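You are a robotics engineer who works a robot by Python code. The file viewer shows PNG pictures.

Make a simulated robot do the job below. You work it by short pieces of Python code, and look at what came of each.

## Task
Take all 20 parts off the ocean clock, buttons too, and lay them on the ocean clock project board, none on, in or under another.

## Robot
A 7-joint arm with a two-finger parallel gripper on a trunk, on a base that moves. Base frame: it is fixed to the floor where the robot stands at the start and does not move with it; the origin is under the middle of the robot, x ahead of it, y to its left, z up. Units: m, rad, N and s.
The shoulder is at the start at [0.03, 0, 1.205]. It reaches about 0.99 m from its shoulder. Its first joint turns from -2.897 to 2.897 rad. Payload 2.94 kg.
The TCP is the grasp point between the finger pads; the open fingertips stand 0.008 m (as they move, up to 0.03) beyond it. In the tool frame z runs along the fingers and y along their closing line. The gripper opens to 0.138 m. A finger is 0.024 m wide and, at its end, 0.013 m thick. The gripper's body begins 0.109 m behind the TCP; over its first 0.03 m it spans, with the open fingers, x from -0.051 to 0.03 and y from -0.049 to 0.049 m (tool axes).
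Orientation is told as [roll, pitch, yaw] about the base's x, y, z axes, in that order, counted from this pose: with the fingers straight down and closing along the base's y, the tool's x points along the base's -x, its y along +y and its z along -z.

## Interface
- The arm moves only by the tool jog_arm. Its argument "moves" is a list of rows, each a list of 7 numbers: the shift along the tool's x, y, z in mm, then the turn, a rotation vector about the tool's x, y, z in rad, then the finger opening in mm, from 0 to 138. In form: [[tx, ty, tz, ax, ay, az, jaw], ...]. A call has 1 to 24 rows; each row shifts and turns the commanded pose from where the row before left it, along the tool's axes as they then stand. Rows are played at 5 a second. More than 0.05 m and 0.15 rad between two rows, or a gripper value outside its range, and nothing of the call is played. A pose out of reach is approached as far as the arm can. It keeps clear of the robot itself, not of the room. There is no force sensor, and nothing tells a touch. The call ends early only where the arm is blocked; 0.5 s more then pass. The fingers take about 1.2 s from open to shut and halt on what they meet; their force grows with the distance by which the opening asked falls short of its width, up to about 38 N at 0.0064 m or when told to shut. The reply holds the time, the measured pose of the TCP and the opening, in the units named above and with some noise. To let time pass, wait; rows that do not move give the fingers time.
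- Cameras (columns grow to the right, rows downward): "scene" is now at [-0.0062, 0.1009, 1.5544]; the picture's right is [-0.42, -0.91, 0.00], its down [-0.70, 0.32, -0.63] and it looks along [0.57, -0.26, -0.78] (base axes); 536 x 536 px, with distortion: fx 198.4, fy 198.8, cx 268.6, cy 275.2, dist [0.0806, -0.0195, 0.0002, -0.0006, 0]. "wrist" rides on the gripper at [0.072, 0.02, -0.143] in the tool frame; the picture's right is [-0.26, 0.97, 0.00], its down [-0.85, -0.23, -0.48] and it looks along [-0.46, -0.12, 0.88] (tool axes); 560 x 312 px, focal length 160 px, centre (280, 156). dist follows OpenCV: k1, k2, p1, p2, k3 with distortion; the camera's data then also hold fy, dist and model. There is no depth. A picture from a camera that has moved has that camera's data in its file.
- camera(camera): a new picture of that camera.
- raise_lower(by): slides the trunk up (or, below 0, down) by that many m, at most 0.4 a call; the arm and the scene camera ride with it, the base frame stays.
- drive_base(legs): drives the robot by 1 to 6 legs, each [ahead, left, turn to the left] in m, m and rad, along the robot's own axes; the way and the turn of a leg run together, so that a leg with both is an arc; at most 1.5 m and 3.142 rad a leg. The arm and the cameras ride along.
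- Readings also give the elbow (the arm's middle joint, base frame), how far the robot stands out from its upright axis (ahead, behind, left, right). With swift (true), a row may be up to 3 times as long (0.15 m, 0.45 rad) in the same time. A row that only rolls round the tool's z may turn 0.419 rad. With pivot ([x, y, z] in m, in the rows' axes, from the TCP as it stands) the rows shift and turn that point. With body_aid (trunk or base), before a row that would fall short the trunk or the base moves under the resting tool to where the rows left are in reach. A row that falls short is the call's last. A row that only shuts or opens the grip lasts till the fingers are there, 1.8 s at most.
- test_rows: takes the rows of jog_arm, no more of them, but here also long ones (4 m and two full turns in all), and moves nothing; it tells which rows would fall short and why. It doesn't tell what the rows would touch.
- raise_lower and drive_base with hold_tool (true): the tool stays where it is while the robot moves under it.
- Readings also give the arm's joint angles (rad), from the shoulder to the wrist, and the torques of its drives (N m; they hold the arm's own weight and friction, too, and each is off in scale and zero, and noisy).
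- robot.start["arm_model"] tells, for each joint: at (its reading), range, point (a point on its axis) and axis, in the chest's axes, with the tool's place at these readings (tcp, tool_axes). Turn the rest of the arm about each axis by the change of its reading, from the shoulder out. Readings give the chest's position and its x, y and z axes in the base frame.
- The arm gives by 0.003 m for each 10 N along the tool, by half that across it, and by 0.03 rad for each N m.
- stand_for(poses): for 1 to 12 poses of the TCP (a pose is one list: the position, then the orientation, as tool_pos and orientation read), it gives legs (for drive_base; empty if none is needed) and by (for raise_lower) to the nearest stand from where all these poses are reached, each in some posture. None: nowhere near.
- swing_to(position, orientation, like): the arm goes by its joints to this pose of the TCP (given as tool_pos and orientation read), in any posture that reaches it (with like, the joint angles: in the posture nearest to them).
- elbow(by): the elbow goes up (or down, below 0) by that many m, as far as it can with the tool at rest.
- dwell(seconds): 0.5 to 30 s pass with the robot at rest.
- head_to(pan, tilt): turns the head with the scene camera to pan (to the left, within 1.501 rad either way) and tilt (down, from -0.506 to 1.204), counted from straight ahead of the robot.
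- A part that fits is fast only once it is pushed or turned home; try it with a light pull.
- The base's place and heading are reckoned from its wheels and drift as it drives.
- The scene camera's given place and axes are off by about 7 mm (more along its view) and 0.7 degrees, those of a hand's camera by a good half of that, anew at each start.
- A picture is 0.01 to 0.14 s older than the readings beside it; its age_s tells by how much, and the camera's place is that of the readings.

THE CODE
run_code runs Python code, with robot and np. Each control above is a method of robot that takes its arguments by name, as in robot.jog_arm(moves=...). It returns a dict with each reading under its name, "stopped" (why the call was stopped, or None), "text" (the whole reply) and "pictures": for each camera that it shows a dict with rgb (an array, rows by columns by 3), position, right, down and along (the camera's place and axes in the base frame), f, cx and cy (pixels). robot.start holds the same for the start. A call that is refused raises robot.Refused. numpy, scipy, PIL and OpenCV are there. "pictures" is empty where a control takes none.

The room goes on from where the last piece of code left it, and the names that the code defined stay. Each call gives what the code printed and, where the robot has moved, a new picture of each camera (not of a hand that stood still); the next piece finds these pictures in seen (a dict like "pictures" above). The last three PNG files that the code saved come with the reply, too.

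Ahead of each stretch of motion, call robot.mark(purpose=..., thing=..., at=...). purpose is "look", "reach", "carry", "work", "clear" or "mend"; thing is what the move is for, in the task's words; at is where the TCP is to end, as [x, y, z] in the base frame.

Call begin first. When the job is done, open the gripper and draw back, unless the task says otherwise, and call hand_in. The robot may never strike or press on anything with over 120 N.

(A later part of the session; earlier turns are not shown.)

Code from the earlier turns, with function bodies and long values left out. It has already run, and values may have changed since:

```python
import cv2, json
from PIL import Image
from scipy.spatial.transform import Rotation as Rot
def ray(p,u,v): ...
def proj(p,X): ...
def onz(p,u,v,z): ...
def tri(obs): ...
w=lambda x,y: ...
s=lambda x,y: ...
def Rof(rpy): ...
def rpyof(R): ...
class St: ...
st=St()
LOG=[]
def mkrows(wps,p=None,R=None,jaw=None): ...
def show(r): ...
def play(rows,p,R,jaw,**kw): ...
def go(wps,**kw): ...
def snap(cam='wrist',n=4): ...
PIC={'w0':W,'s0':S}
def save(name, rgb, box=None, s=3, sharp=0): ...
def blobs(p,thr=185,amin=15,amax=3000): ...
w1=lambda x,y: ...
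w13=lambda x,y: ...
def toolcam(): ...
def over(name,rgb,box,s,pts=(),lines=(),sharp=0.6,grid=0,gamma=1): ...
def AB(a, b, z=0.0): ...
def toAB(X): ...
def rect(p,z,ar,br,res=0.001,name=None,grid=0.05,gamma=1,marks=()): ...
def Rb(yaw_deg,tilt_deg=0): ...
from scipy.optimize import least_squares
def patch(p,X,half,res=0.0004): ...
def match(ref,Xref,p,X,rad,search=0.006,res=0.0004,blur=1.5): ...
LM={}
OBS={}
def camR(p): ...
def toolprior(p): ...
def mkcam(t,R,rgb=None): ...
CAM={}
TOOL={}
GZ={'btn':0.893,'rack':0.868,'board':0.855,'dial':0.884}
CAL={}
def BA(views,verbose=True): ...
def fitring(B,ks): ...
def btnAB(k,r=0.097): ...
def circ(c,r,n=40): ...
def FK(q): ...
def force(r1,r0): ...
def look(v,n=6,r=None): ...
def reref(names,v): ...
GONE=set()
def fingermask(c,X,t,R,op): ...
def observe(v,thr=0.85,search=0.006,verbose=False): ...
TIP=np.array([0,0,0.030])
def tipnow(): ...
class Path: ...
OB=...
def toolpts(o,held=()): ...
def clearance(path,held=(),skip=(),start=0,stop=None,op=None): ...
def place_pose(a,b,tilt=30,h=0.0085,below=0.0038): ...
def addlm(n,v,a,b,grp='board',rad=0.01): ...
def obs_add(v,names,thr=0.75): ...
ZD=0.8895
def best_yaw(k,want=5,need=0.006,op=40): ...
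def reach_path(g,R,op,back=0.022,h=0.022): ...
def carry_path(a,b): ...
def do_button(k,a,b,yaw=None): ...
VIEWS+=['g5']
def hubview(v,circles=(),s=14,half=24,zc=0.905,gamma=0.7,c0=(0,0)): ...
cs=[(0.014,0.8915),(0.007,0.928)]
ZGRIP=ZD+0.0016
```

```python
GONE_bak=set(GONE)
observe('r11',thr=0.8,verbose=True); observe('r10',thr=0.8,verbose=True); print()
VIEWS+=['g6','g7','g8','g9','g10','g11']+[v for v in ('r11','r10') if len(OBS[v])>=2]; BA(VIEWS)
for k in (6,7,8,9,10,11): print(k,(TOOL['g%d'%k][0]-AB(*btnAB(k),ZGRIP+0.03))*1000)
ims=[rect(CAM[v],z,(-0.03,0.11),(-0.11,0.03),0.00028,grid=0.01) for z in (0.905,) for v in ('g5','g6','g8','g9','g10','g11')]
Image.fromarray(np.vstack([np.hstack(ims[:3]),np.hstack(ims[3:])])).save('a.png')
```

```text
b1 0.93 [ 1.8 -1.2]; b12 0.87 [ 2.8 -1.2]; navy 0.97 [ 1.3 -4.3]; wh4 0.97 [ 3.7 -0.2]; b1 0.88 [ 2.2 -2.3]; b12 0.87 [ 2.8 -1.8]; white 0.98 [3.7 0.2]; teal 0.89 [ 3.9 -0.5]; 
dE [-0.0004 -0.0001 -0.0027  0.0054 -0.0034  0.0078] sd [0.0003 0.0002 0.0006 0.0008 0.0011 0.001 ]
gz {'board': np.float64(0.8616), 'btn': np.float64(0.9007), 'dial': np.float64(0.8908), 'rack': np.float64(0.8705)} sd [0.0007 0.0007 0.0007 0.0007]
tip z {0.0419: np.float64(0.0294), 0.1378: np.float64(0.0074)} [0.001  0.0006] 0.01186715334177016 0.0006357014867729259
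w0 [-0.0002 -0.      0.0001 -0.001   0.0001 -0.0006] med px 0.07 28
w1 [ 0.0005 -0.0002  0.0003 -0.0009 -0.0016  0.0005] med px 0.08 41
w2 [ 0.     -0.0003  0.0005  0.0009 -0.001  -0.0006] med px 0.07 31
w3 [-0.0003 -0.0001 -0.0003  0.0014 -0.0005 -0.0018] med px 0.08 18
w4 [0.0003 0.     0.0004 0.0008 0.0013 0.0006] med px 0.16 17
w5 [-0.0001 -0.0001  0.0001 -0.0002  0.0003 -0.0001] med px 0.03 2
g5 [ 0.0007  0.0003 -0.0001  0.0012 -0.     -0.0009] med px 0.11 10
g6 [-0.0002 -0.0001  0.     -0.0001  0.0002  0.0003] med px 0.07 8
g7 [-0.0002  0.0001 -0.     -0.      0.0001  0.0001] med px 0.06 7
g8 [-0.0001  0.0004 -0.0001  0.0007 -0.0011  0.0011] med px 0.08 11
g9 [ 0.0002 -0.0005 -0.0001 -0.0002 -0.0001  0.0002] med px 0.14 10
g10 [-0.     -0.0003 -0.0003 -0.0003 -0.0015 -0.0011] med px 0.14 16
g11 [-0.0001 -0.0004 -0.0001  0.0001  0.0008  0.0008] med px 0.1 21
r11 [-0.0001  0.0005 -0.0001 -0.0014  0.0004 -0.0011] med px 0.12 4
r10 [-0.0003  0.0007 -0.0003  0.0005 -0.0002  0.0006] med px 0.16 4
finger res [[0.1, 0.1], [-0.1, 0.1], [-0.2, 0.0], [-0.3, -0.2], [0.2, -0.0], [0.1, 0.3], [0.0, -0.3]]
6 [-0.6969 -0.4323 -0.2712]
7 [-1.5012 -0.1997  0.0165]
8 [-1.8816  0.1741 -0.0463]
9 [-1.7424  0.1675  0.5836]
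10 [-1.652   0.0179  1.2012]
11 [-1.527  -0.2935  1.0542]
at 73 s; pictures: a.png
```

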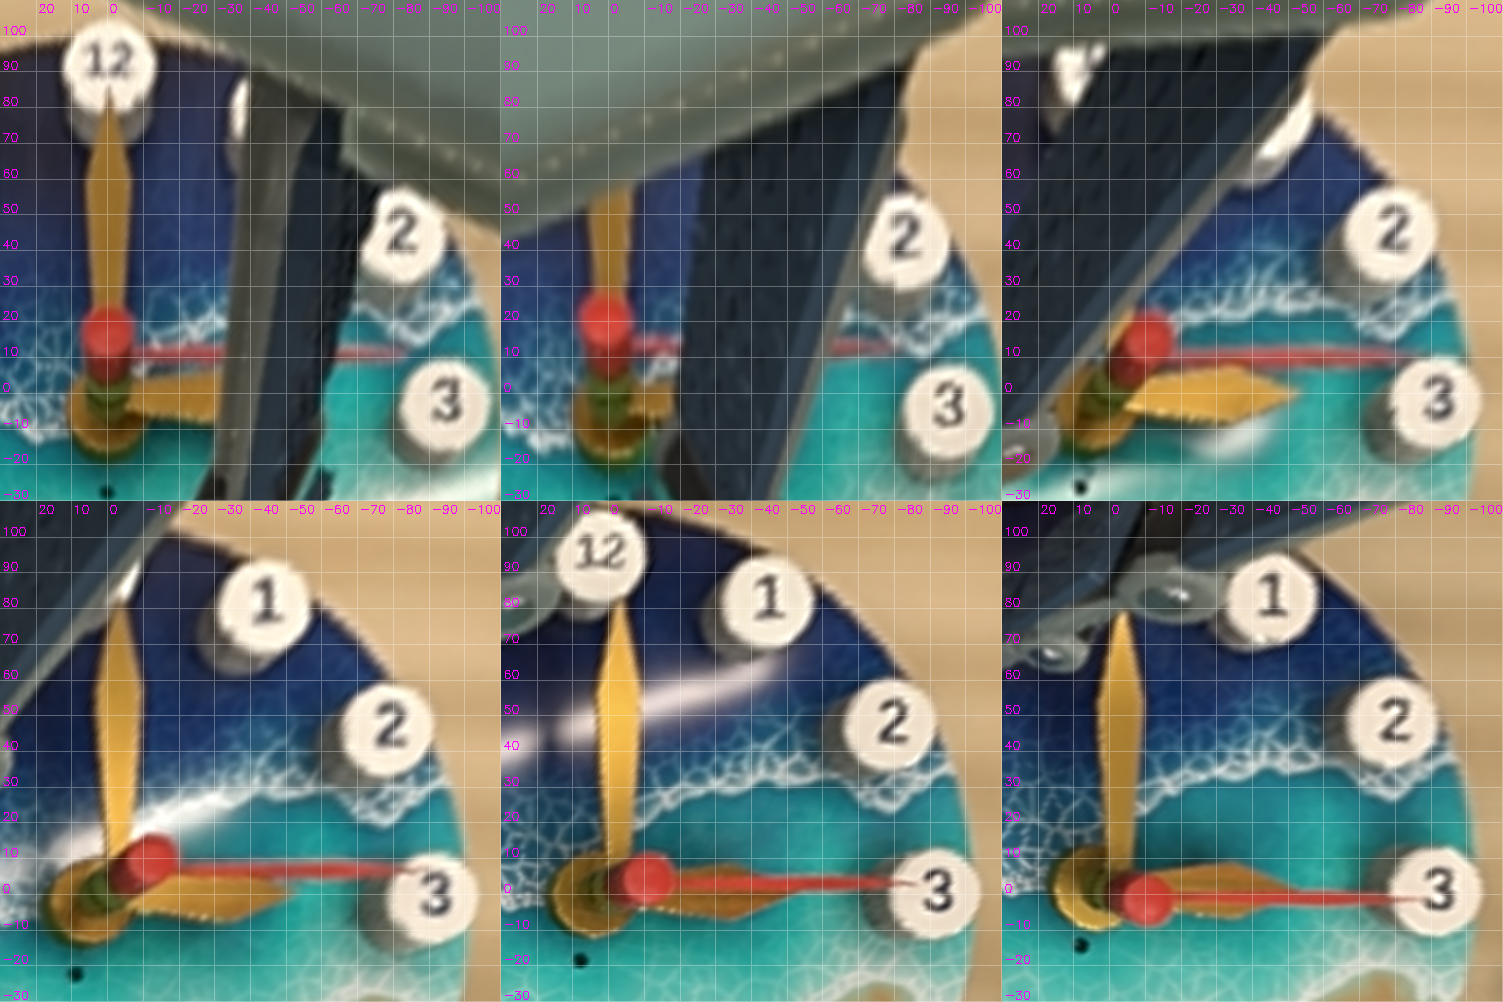

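```python
def redmask(rgb):
    a=np.asarray(rgb,float); return np.clip(((a[...,0]-a[...,1])/(a[...,0]+a[...,1]+20)-0.10)/0.25,0,1)
B=np.array([LM['b%d'%k]['X'][:2] for k in range(1,13)]); print(fitring(B,range(1,13)))
ring=fitring(B,range(1,13))[0]; C0=ring[:2].copy(); TH=ring[3]; ZD=GZ['dial']; ZB=GZ['board']
vs=('g5','g6','g8','g9','g10','g11')
cs=[(0.0068,0.9228),(0.0068,0.9145),(0.0125,0.8975)]
Image.fromarray(np.vstack([np.hstack([hubview(v,cs,s=11,zc=0.908) for v in vs[:3]]),np.hstack([hubview(v,cs,s=11,zc=0.908) for v in vs[3:]])])).save('a.png')
Image.fromarray(np.vstack([np.hstack([hubview(v,(),s=11,zc=0.908,gamma=0.6) for v in vs[:3]]),np.hstack([hubview(v,(),s=11,zc=0.908,gamma=0.6) for v in vs[3:]])])).save('b.png')
```

```text
(array([ 0.6133,  0.0818,  0.0971, -0.2711]), np.float64(0.0005674243000980406))
at 73 s; pictures: a.png, b.png
```

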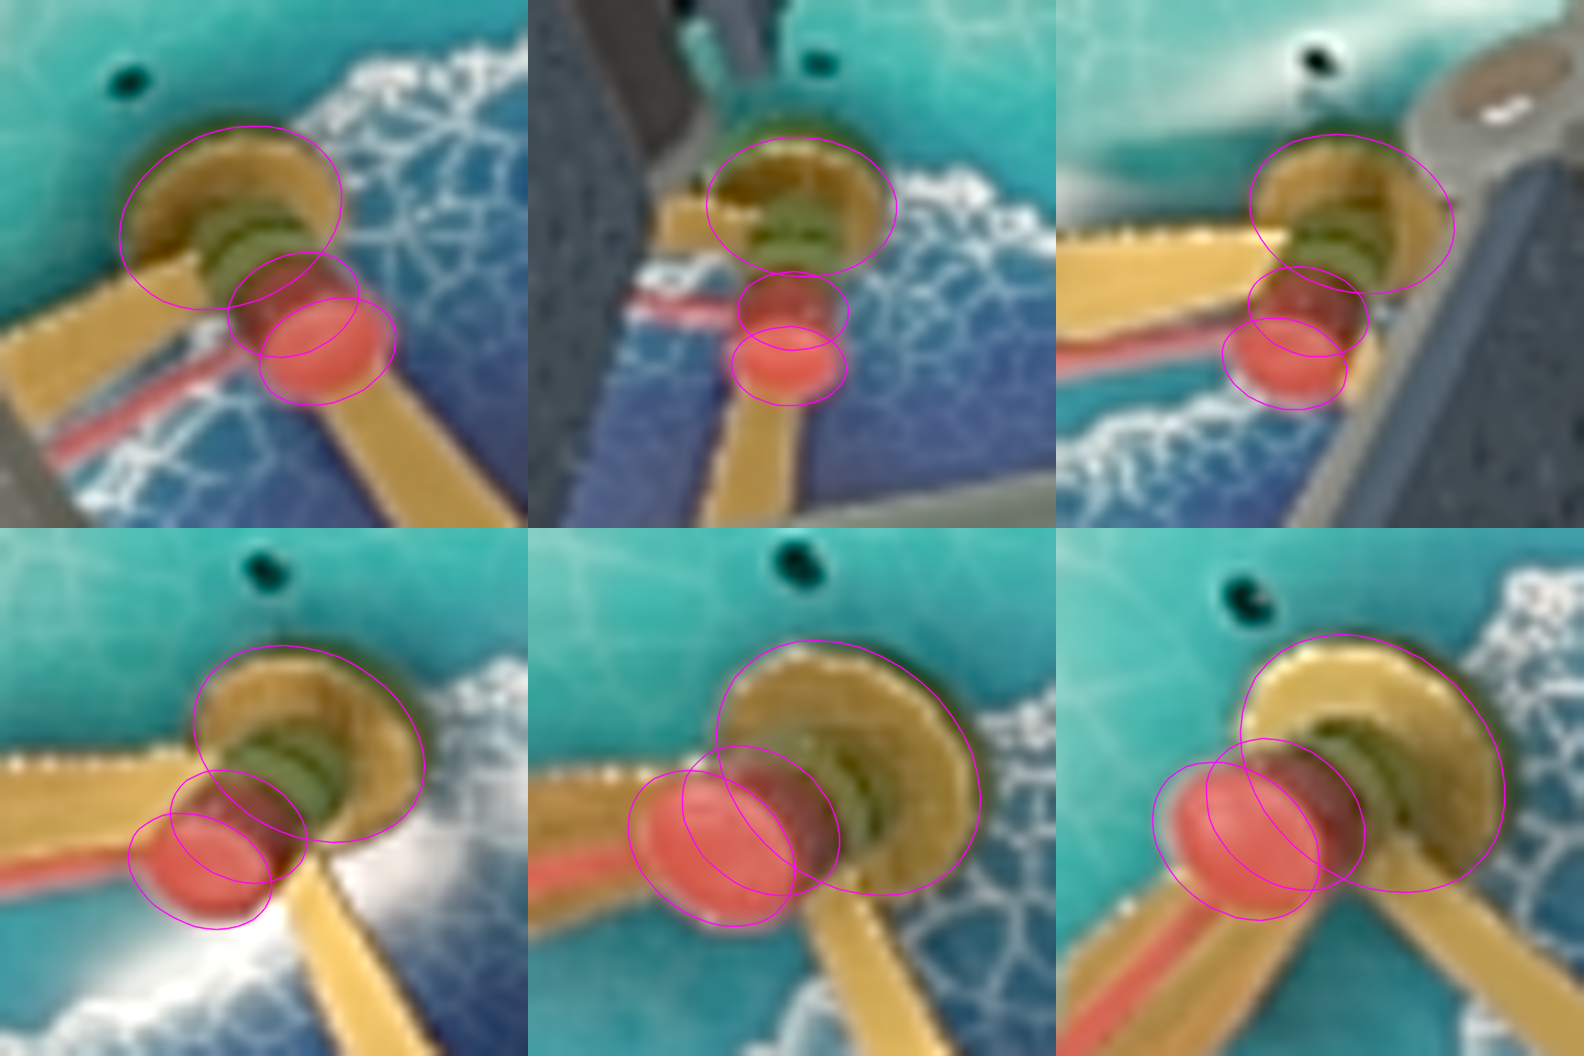

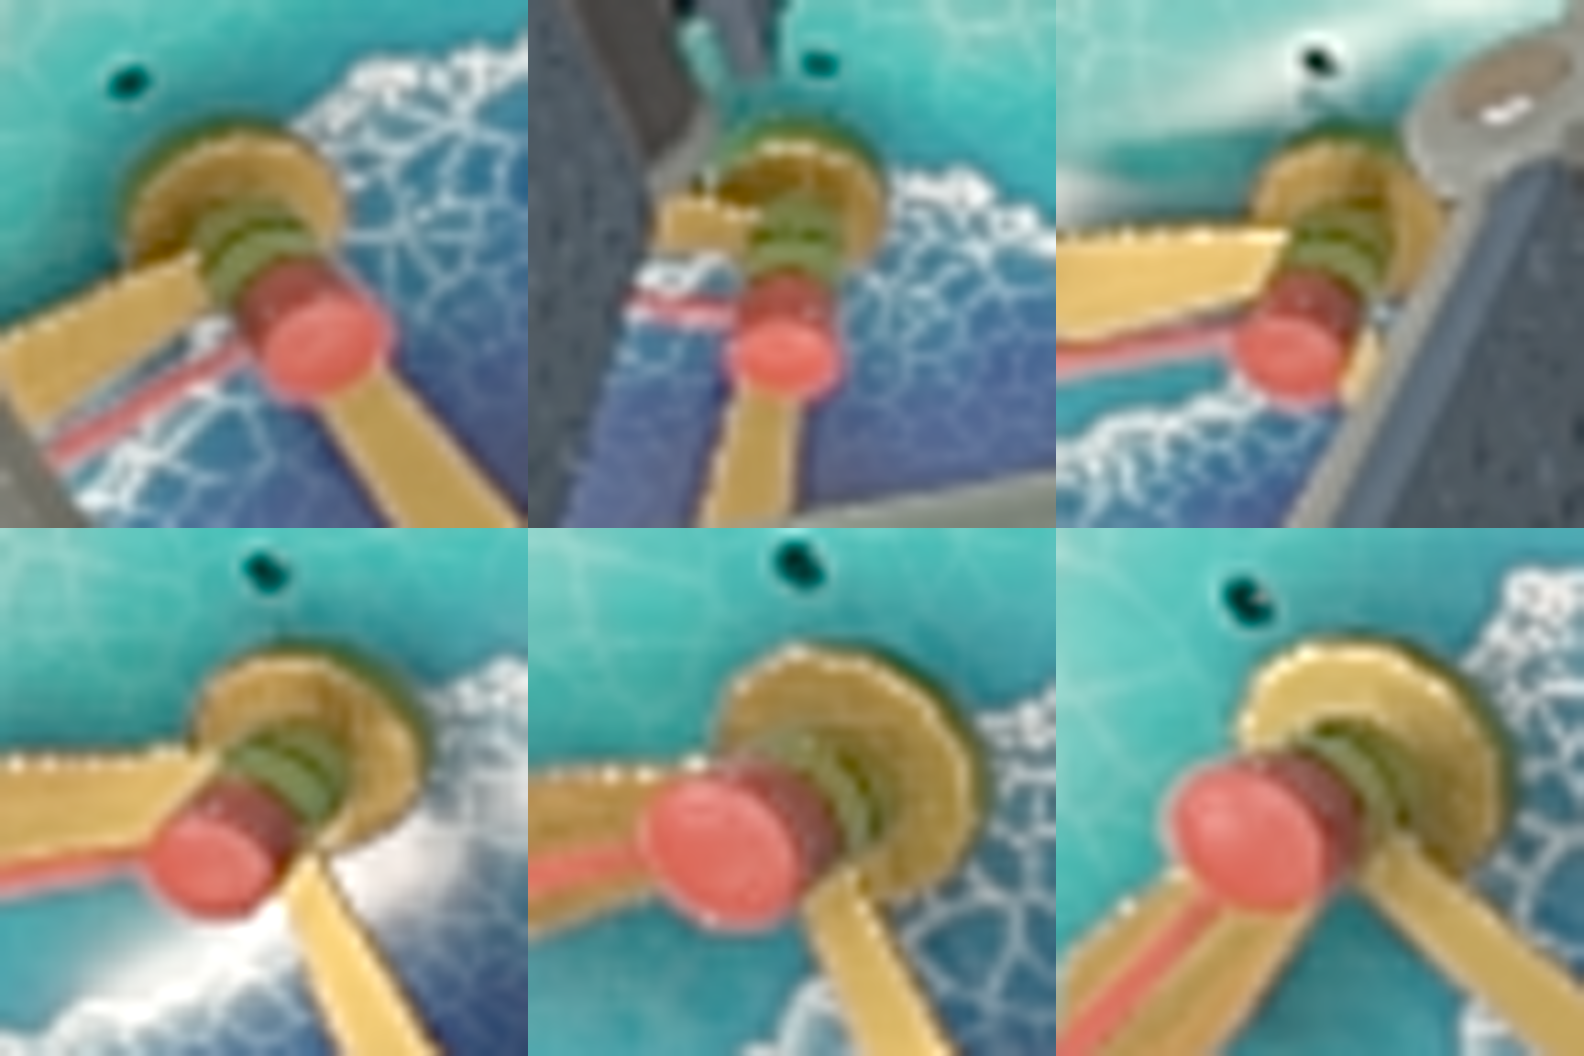

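```python
ZGRIP=ZD+0.0012
OB.update({'dial':(0,0,0,0,0.12,ZD),'hub':(0,0,0,0,0.0065,0.9225),'second':(0,0,0,-0.078,0.002,0.918),'minute':(0,0,0.073,0,0.006,0.9105),'hour':(0,0,0,-0.046,0.007,0.905)})
for k in (12,1,2,3): OB['b%d'%k]=(*btnAB(k),*btnAB(k),0.013,0.901)
def carry_path(a,b):
    q,R=place_pose(a,b,tilt=31,h=0.0066,below=0.0020)
    return Path().line(d=[0,0,0.005],step=0.005).line(d=[0,0,0.012],step=0.012).arc(q+[0,0,0.014],R,c0=(0,0,0.08),c1=(0,0,0.08),rs=(0.15,0.95)).line(q+[0,0,0.004],step=0.01).line(q,step=0.004)
print(carry_path(0.18,-0.17).end[0][2], st.p+st.R@TIP)
```

```text
0.8699066124204968 [ 0.7738 -0.004   0.8706]
at 73 s; pictures: none, as the robot has not moved
```

```python
def carry_path(a,b):
    q,R=place_pose(a,b,tilt=31,h=0.0078,below=0.0020)
    return Path().line(d=[0,0,0.005],step=0.005).line(d=[0,0,0.012],step=0.012).arc(q+[0,0,0.014],R,c0=(0,0,0.08),c1=(0,0,0.08),rs=(0.15,0.95)).line(q+[0,0,0.004],step=0.01).line(q,step=0.004)
do_button(1,0.18,-0.17)
do_button(2,0.18,-0.235)
do_button(12,0.18,-0.105)
Image.fromarray(np.hstack([over(None,PIC['g%d'%k]['rgb'],(180,0,380,200),2.7) for k in (1,2,12)])).save('a.png')
```

```text
b1 yaw 25 (0.008, 'b12', 6)
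reach 9 (0.008, 'b12', 9) (0.0065, 'p11', 2) every row is in reach
t 76.6 pos [0.6809, 0.0118, 0.9231] rpy [-0.005, 0.002, 0.17] open 0.0248 stopped None | err mm [-0.3 -0.8  1.1]
carry 12 (0.0082, 'dial', 3) every row is in reach
t 79.4 pos [0.7259, -0.1261, 0.8967] rpy [-0.003, -0.542, -0.219] open 0.0248 stopped None | err mm [ 0.8  0.4 -0.1]
t 80.2 pos [0.726, -0.1261, 0.8966] rpy [-0.003, -0.542, -0.219] open 0.0396 stopped None | err mm [ 0.9  0.4 -0.2]
b2 yaw 5 (0.0261, 'b3', 5)
reach 10 (0.0261, 'b3', 9) (0.0058, 'p1', 2) every row is in reach
t 83.7 pos [0.6356, -0.0133, 0.9241] rpy [-0.001, 0.002, -0.184] open 0.0251 stopped None | err mm [-1.9 -1.2  2.1]
carry 13 (0.0083, 'dial', 3) every row is in reach
t 86.5 pos [0.7086, -0.1926, 0.9145] rpy [0.016, -0.56, -0.284] open 0.0239 stopped None | err mm [ 0.7 -4.2 17.7]
t 87.3 pos [0.7117, -0.1883, 0.9109] rpy [0.013, -0.571, -0.274] open 0.0407 stopped None | err mm [ 3.8  0.1 14.1]
b12 yaw 5 (0.0155, 'minute', 4)
reach 13 (0.0132, 'p1', 2) (0.0034, 'p2', 2) every row is in reach
t 90.8 pos [0.7051, 0.0554, 0.9227] rpy [0.0, 0.0, -0.183] open 0.0155 stopped None | err mm [-1.6 -0.5  0.7]
Traceback (most recent call last):
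  File "code27", line 7, in <module>
    do_button(12,0.18,-0.105)
    ~~~~~~~~~^^^^^^^^^^^^^^^^
  File "code20", line 28, in do_button
    r=p.grip(16).run(); assert not r['stopped'] and 0.0235<r['opening']<0.027
                               ^^^^^^^^^^^^^^^^^^^^^^^^^^^^^^^^^^^^^^^^^^^^^^
AssertionError
at 91 s; pictures: scene, wrist
```

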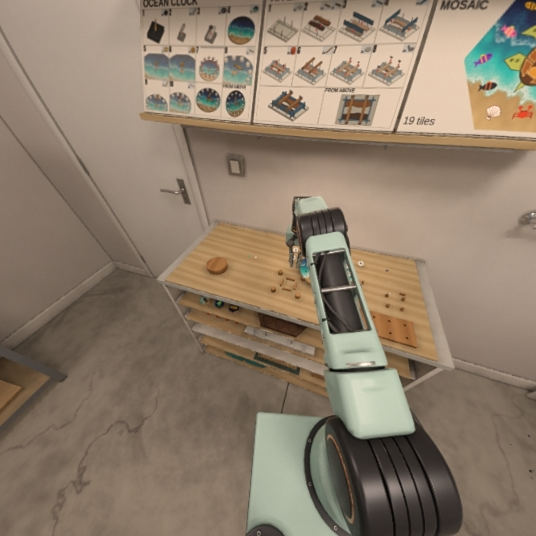

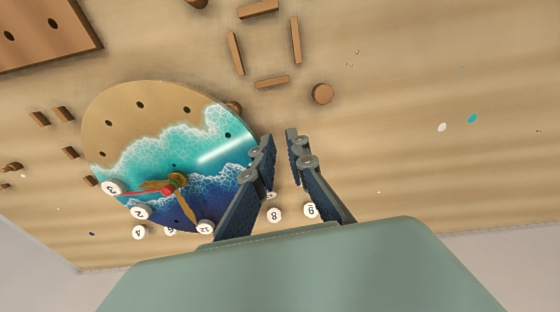

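```python
c=look('m0',10)
save('a.png',c['rgb'],(0,0,360,260),4.2,0.5)
save('b.png',PIC['r2']['rgb'],None,2.7,0.5)
save('c.png',PIC['g2']['rgb'],(130,0,430,230),4,0.5)
for r in LOG[-6:]: print(r['clock'],r['tool_pos'],r['orientation'],r['opening'],r['joint torques'])
```

```text
79.4 [0.7259, -0.1261, 0.8967] [-0.003, -0.542, -0.219] 0.0248 [-0.03, -21.81, -1.01, -8.38, -0.25, -0.74, -0.11]
80.2 [0.726, -0.1261, 0.8966] [-0.003, -0.542, -0.219] 0.0396 [-0.3, -21.54, -1.42, -8.16, -0.15, -0.66, -0.08]
83.7 [0.6356, -0.0133, 0.9241] [-0.001, 0.002, -0.184] 0.0251 [-1.43, -20.0, -0.75, -7.25, 0.15, 0.28, -0.09]
86.5 [0.7086, -0.1926, 0.9145] [0.016, -0.56, -0.284] 0.0239 [-1.56, -6.9, 0.81, -1.28, -0.32, 1.52, -0.32]
87.3 [0.7117, -0.1883, 0.9109] [0.013, -0.571, -0.274] 0.0407 [2.11, -8.2, -3.32, -1.25, -0.57, 1.45, -0.23]
90.8 [0.7051, 0.0554, 0.9227] [0.0, 0.0, -0.183] 0.0155 [-0.37, -24.03, -1.88, -9.11, -0.19, 0.17, -0.07]
at 91 s; pictures: a.png, b.png, c.png
```

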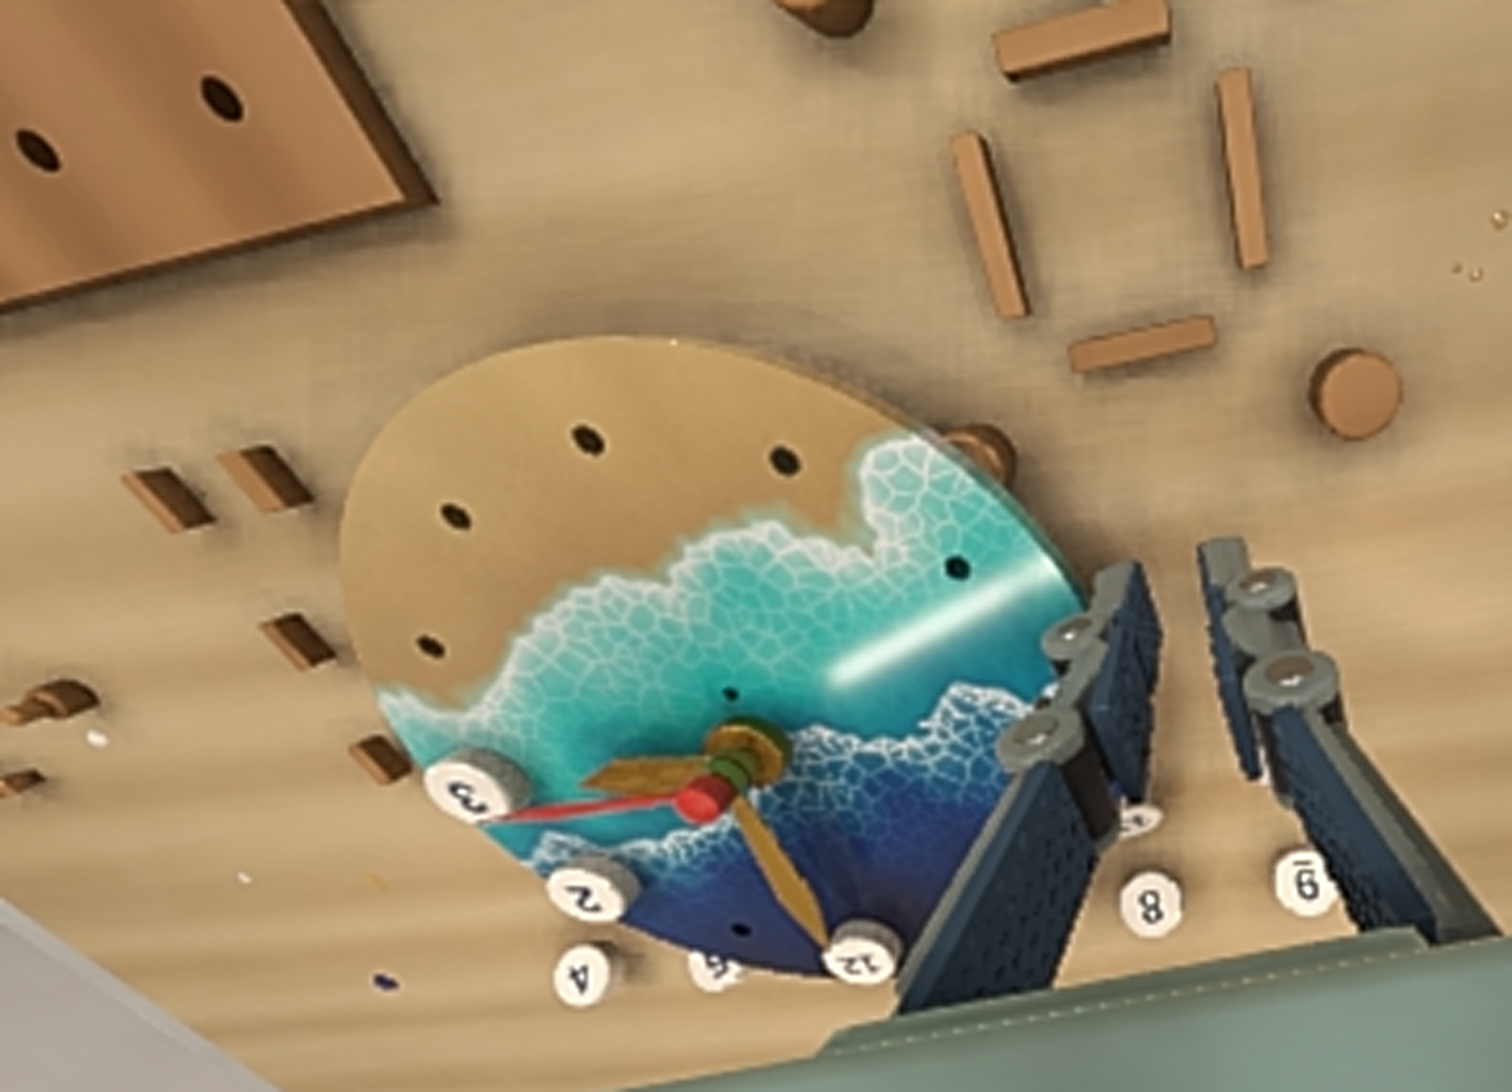

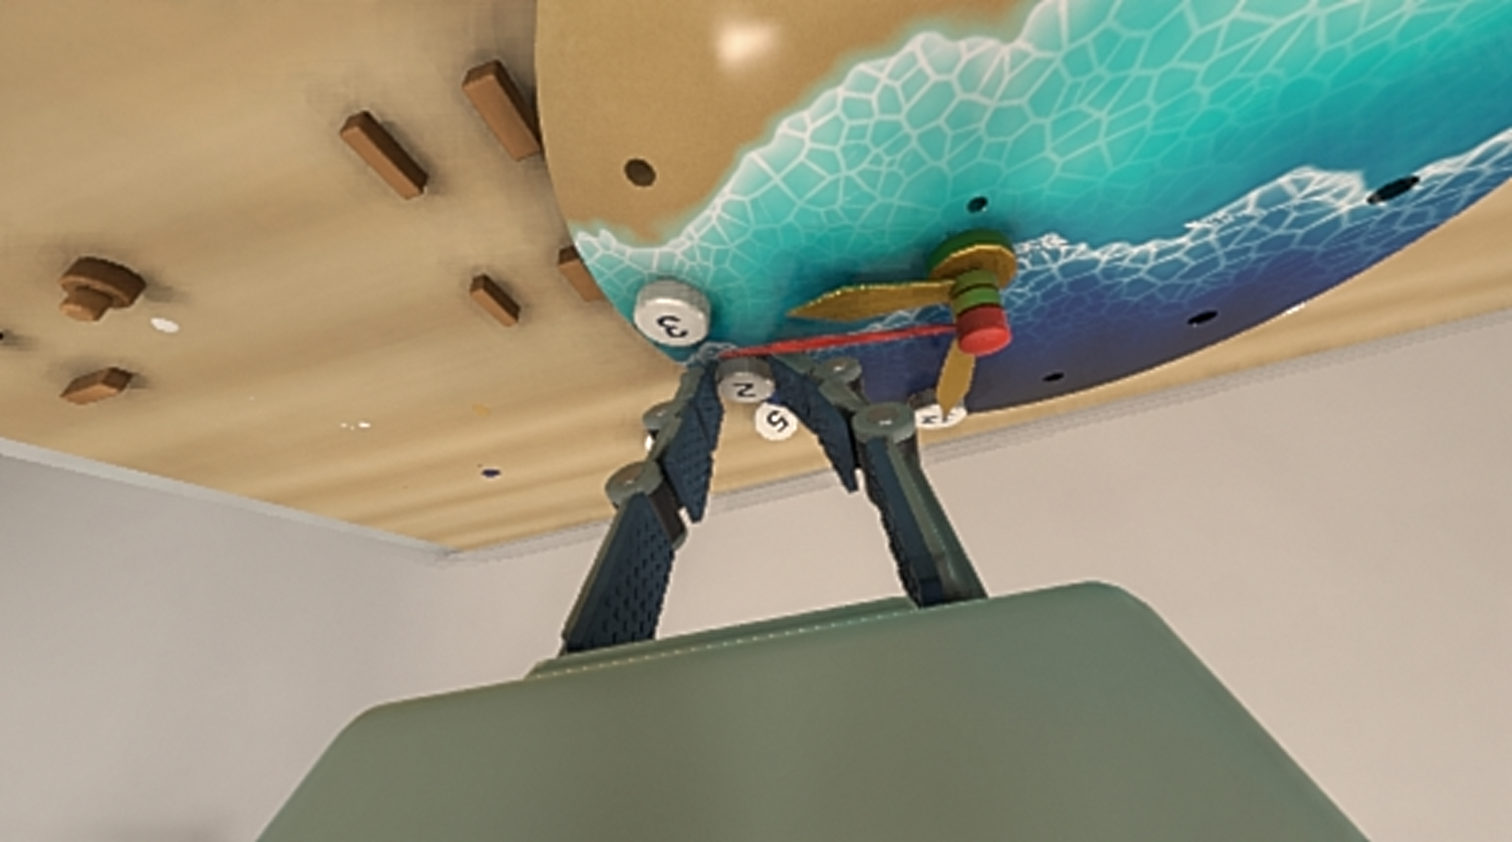

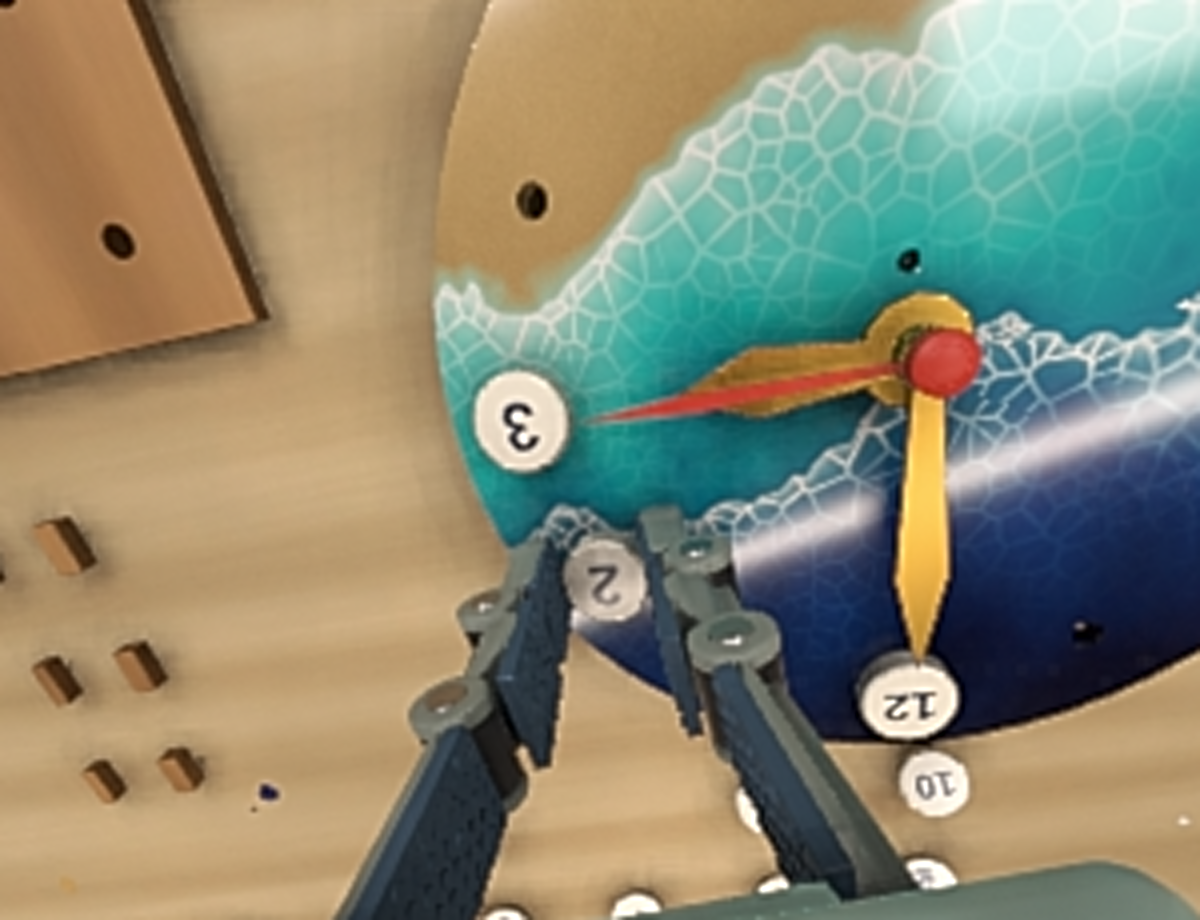

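```python
# dial pose T=(R,t): maps the dial's first place to where it is now
def vcam(c,T):
    R,t=T; d=dict(c); d['position']=R.T@(c['position']-t)
    for k in('right','down','along'): d[k]=R.T@c[k]
    return d
HUB0=AB(0,0,ZD)
def Tof(x): 
    R=Rot.from_rotvec(x[3:]).as_matrix(); return R,HUB0+x[:3]-R@HUB0
def solveT(pairs,x0,sc=0.3):
    "pairs: list of (cam,X0 array,uv array)"
    f=lambda x:np.concatenate([(proj(vcam(c,Tof(x)),X)-uv).ravel() for c,X,uv in pairs])
    s=least_squares(f,x0,loss='cauchy',f_scale=sc,x_scale=[1e-3]*3+[1e-2]*3); return s.x,np.median(np.abs(s.fun))
for v in('g1','g2'): observe(v)
VIEWS+=['g1','g2']; BA(VIEWS,verbose=False); print(GZ, len(OBS['g1']),len(OBS['g2']))
ZD=GZ['dial']; ZB=GZ['board']; HUB0=AB(0,0,ZD)
DL=[]
refs=['g5','g8','g9','g10','g11','g1','g2','w3']
for a in np.arange(-0.1,0.101,0.02):
    for b in np.arange(-0.1,0.101,0.02):
        rr=np.hypot(a,b)
        if rr<0.028 or rr>0.105 or (abs(b)<0.022 and a>0) or (abs(a)<0.025 and b<0): continue
        X=AB(a,b,ZD); cand=[]
        for v in refs:
            c=CAM[v]
            if fingermask(c,X,*TOOL[v],PIC[v]['tool'][2]): continue
            T_,ok=patch(c,X,25)
            if not ok: continue
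            g=T_.mean(2); hp=cv2.GaussianBlur(g,(0,0),1.5)-cv2.GaussianBlur(g,(0,0),6)
            if (T_.min(2)>200).mean()>0.04 or hp.std()<1.5 : continue
            if rr>0.068 and v in('w3','g5','g8','g9'): continue
            cand.append((np.linalg.norm(X-c['position']),v))
        if cand: DL.append((X,[v for _,v in sorted(cand)[:2]]))
print(len(DL))
def dialpairs(v,x,search=0.004,thr=0.85):
    c=CAM[v]; T=Tof(x); cv_=vcam(c,T); Xs=[];uv=[]
    for X,rv in DL:
        Xn=T[0]@X+T[1]
        if (Xn-c['position'])@c['along']<0.03 or fingermask(c,Xn,*TOOL[v],PIC[v]['tool'][2]): continue
        ms=[m for m in (match(CAM[r_],X,cv_,X,0.010,search,blur=2) for r_ in rv) if m and m[1]>thr]
        if ms: Xs.append(X); uv.append(np.mean([m[0] for m in ms],0))
    return c,np.array(Xs),np.array(uv)
def locate(v,x,it=2,search=0.005):
    for i in range(it):
        pr=dialpairs(v,x,search if i==0 else 0.003); x,e=solveT([pr],x)
    print(v,'n',len(pr[1]),'res',round(e,2),'hub ab',toAB(HUB0+x[:3]),'z',round(ZD+x[2],4),'rot deg',np.degrees(x[3:]).round(2))
    return x
c=look('m0',10)
observe('m0',thr=0.85,verbose=False); print(OBS['m0'].keys())
pts={4:(431,646),5:(455,516),6:(588,440),7:(786,461),8:(957,568),1:(741,930)}
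X=np.array([AB(*btnAB(k),ZD) for k in pts]); uv=np.array(list(pts.values()))/4.2-.5
x,e=solveT([(c,X,uv)],np.r_[AB(0.13,-0.15,ZD)-HUB0,0,0,0],sc=2); print(x,e)
XD=locate('m0',x,3)
rect(c,ZB,(-0.1,0.3),(-0.35,0.15),0.0004,'a.png',grid=0.02);
```

```text
{'btn': np.float64(0.9005844950693109), 'rack': np.float64(0.8706229441759026), 'board': np.float64(0.8614881940333246), 'dial': np.float64(0.8906005380890963)} 7 11
39
dict_keys(['white', 'teal', 'navy', 'wh2', 'wh3'])
[ 0.08   -0.1744 -0.0001  0.0172 -0.0076 -0.0251] 0.06670157952729028
m0 n 19 res 0.09 hub ab [ 0.1231 -0.1458] z 0.8913 rot deg [ 1.31 -0.5  -1.21]
at 91 s; pictures: a.png
```

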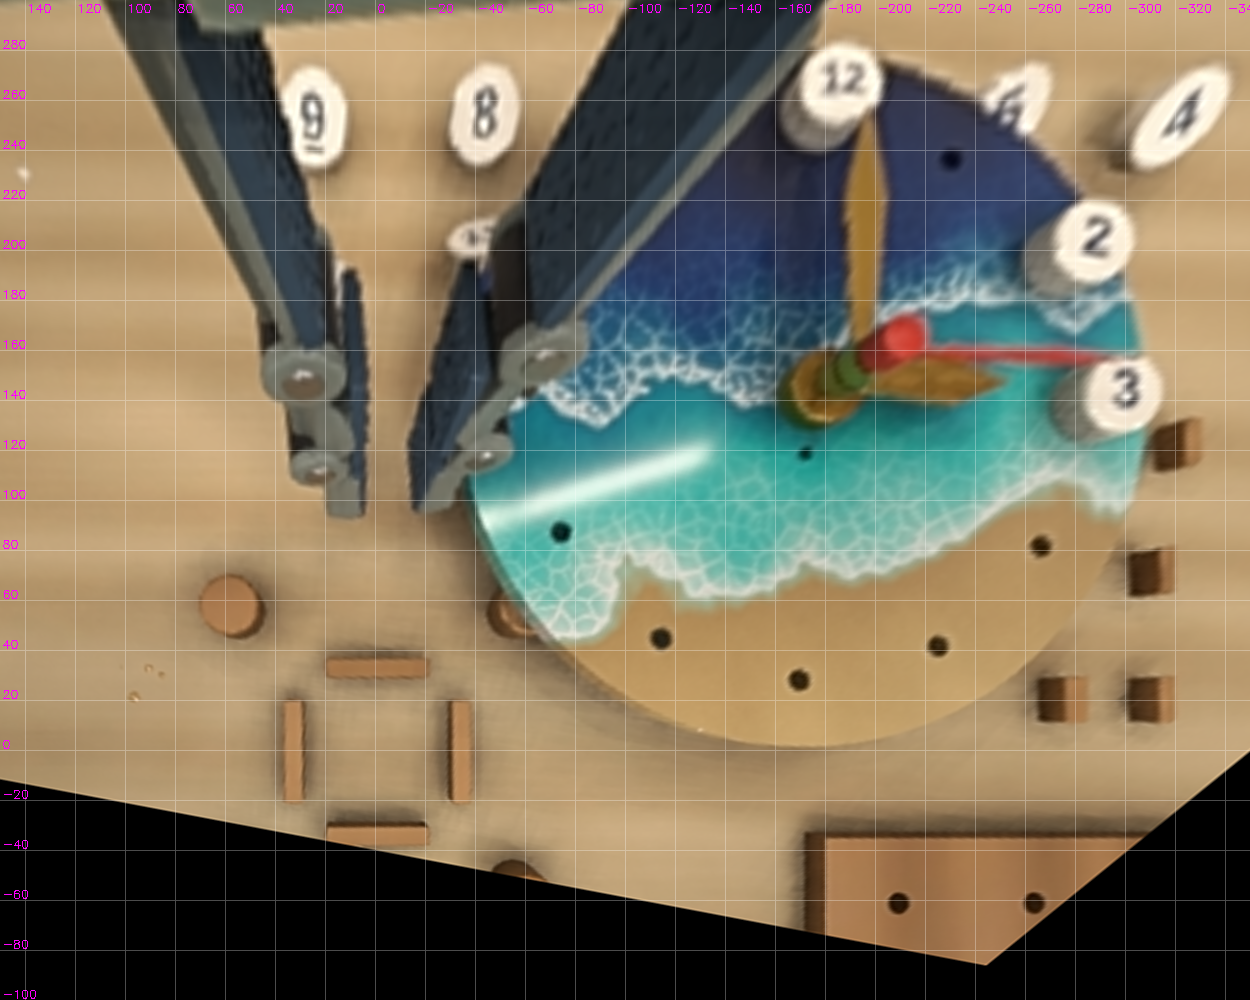

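```python
c=CAM['r2']
pts={4:(639,172),9:(1393,189),10:(1202,319),11:(1053,377)}
X=np.array([AB(*btnAB(k),ZD) for k in pts]+[LM['d0']['X']]); uv=np.array(list(pts.values())+[(978,204)])/2.7-.5
x,e=solveT([(c,X[:4],uv[:4])],XD,sc=2); print(x,e)
xr=locate('r2',x,3)
vc=vcam(c,Tof(xr))
u=proj(vc,AB(0,0,ZD+0.016))[0].round().astype(int); box=(u[0]-36,u[1]-32,u[0]+28,u[1]+32)
cs=[(0.0123,0),(0.0123,0.0062),(0.0063,0.0098),(0.0063,0.0138),(0.0063,0.0155),(0.0063,0.0195),(0.0063,0.0235),(0.0063,0.0312)]
Image.fromarray(np.hstack([over(None,c['rgb'],box,13,gamma=0.6),over(None,c['rgb'],box,13,gamma=0.6,lines=[proj(vc,circ(AB(0,0,ZD+z),r)) for r,z in cs])])).save('a.png')
# side view: unroll the half of a cylinder that faces the camera
def unroll(vc,r,z0,z1,c0=(0,0),res=0.00004):
    H=AB(*c0,0); a0=np.arctan2(*(vc['position']-H)[1::-1]); th=a0+np.linspace(-1.2,1.2,200); zz=np.arange(z1,z0,-res)
    Z,T_=np.meshgrid(zz,th,indexing='ij'); X=np.stack([H[0]+r*np.cos(T_),H[1]+r*np.sin(T_),ZD+Z],-1)
    uv=proj(vc,X.reshape(-1,3)).reshape(*Z.shape,2).astype(np.float32)
    im=cv2.remap(np.asarray(vc['rgb'],np.float32),uv[...,0],uv[...,1],cv2.INTER_CUBIC); im=np.ascontiguousarray((255*(np.clip(im,0,255)/255)**0.6).astype(np.uint8))
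    for z in np.arange(np.ceil(z0*500),z1*500)/500:
        y=int((z1-z)/res); cv2.line(im,(0,y),(14,y),(255,0,255),1); cv2.putText(im,'%d'%round(z*1000),(16,y+4),0,0.4,(255,255,255),1)
    return im
vm=vcam(CAM['m0'],Tof(XD))
Image.fromarray(np.hstack([unroll(v,r,-0.003,0.036) for r in(0.0063,0.0123) for v in(vc,vm,CAM['g9'],CAM['g6'])])).save('b.png')
```

```text
[ 0.0845 -0.1878  0.0061  0.2175 -0.0143  0.0435] 0.10385117156621959
r2 n 19 res 0.13 hub ab [ 0.1315 -0.1579] z 0.8966 rot deg [12.53 -0.54  2.53]
at 91 s; pictures: a.png, b.png
```

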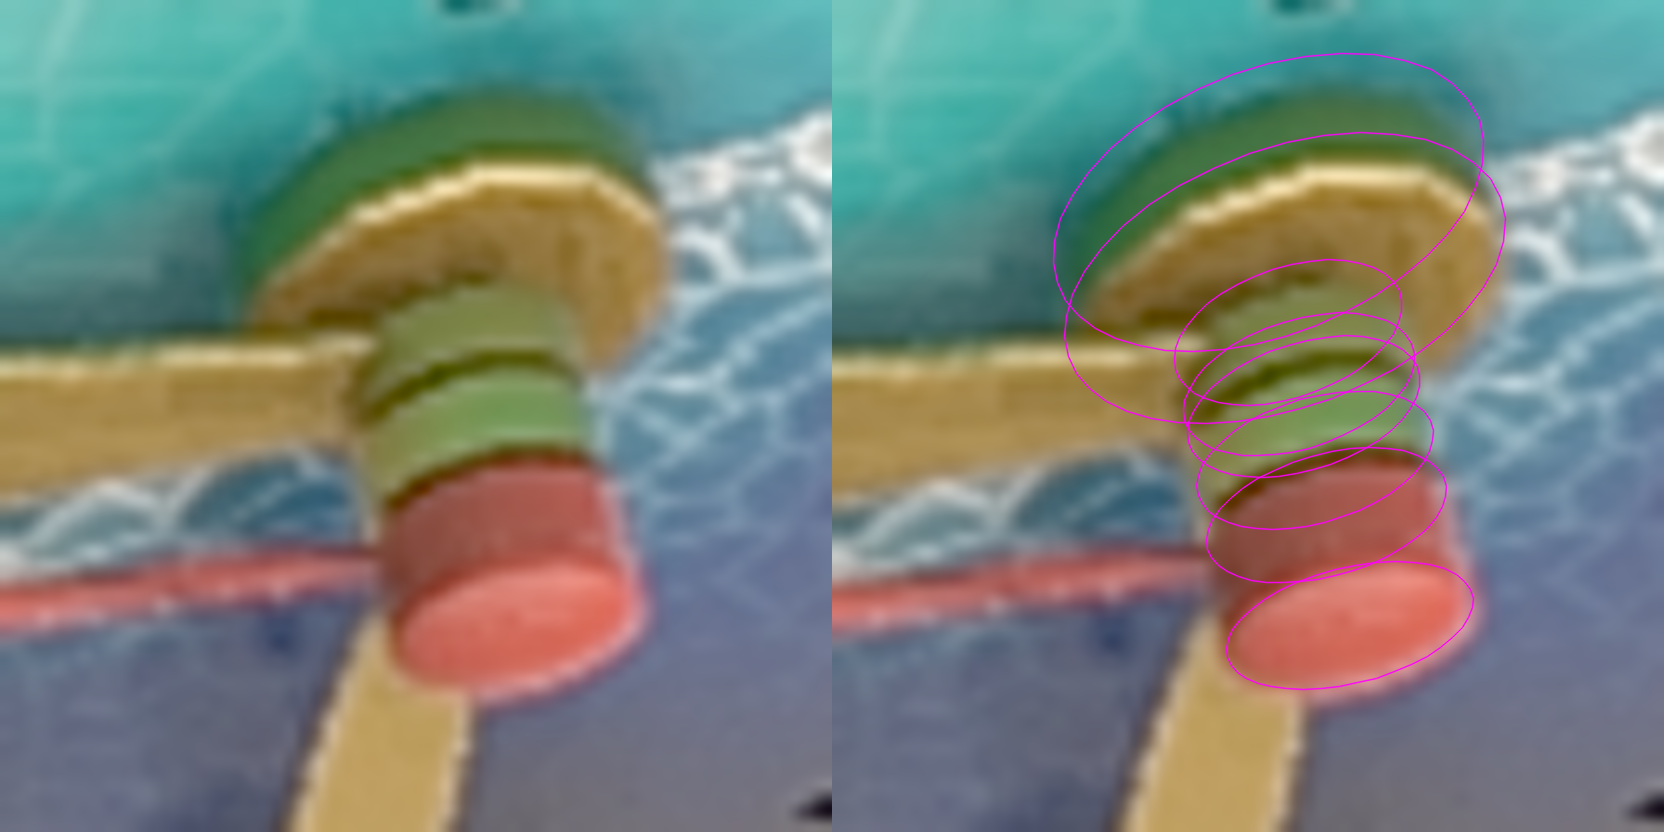

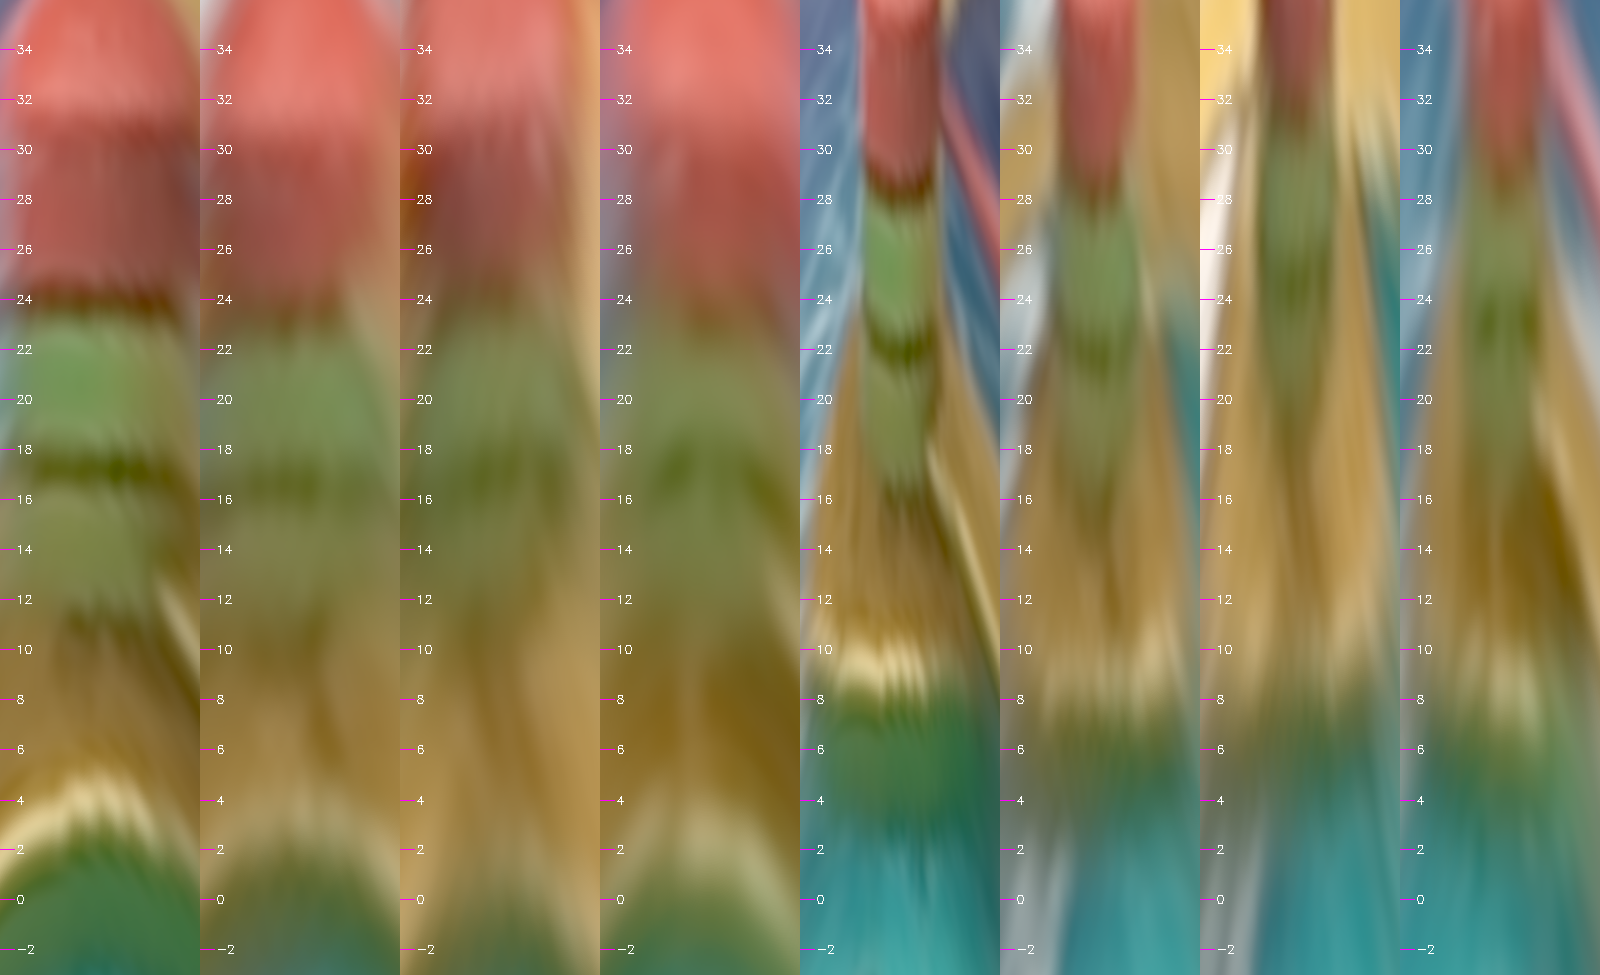

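```python
TC=mkcam(CAL['Et'],CAL['ER'])
def fingerlines(o,z=0.0297):
    return [proj(TC,[[0.012,sy*o/2,z-0.03],[0.012,sy*o/2,z],[-0.012,sy*o/2,z],[-0.012,sy*o/2,z-0.03]]) for sy in(-1,1)]+[proj(TC,[[0.012,sy*o/2,z],[0.012,sy*(o/2+0.013),z],[0.012,sy*(o/2+0.013),z-0.01]]) for sy in(-1,1)]
ims=[]
for v,o in(('m0',0.0155),('r8',0.040)):
    ims.append(np.vstack([over(None,PIC[v]['rgb'],(243,118,317,166),10,gamma=0.6),over(None,PIC[v]['rgb'],(243,118,317,166),10,gamma=0.6,lines=fingerlines(o))]))
Image.fromarray(np.hstack(ims)).save('a.png')
print(CAL)
```

```text
{'Et': array([ 0.0719,  0.02  , -0.1461]), 'ER': array([[-0.2697, -0.8456, -0.4606],
       [ 0.9629, -0.2348, -0.1327],
       [ 0.0041, -0.4793,  0.8776]]), 'tz': {0.0419: np.float64(0.029218884812399877), 0.1378: np.float64(0.007279197373092714)}, 'hw': np.float64(0.011858323204486343), 'gap': np.float64(0.0006134787701675349)}
at 91 s; pictures: a.png
```

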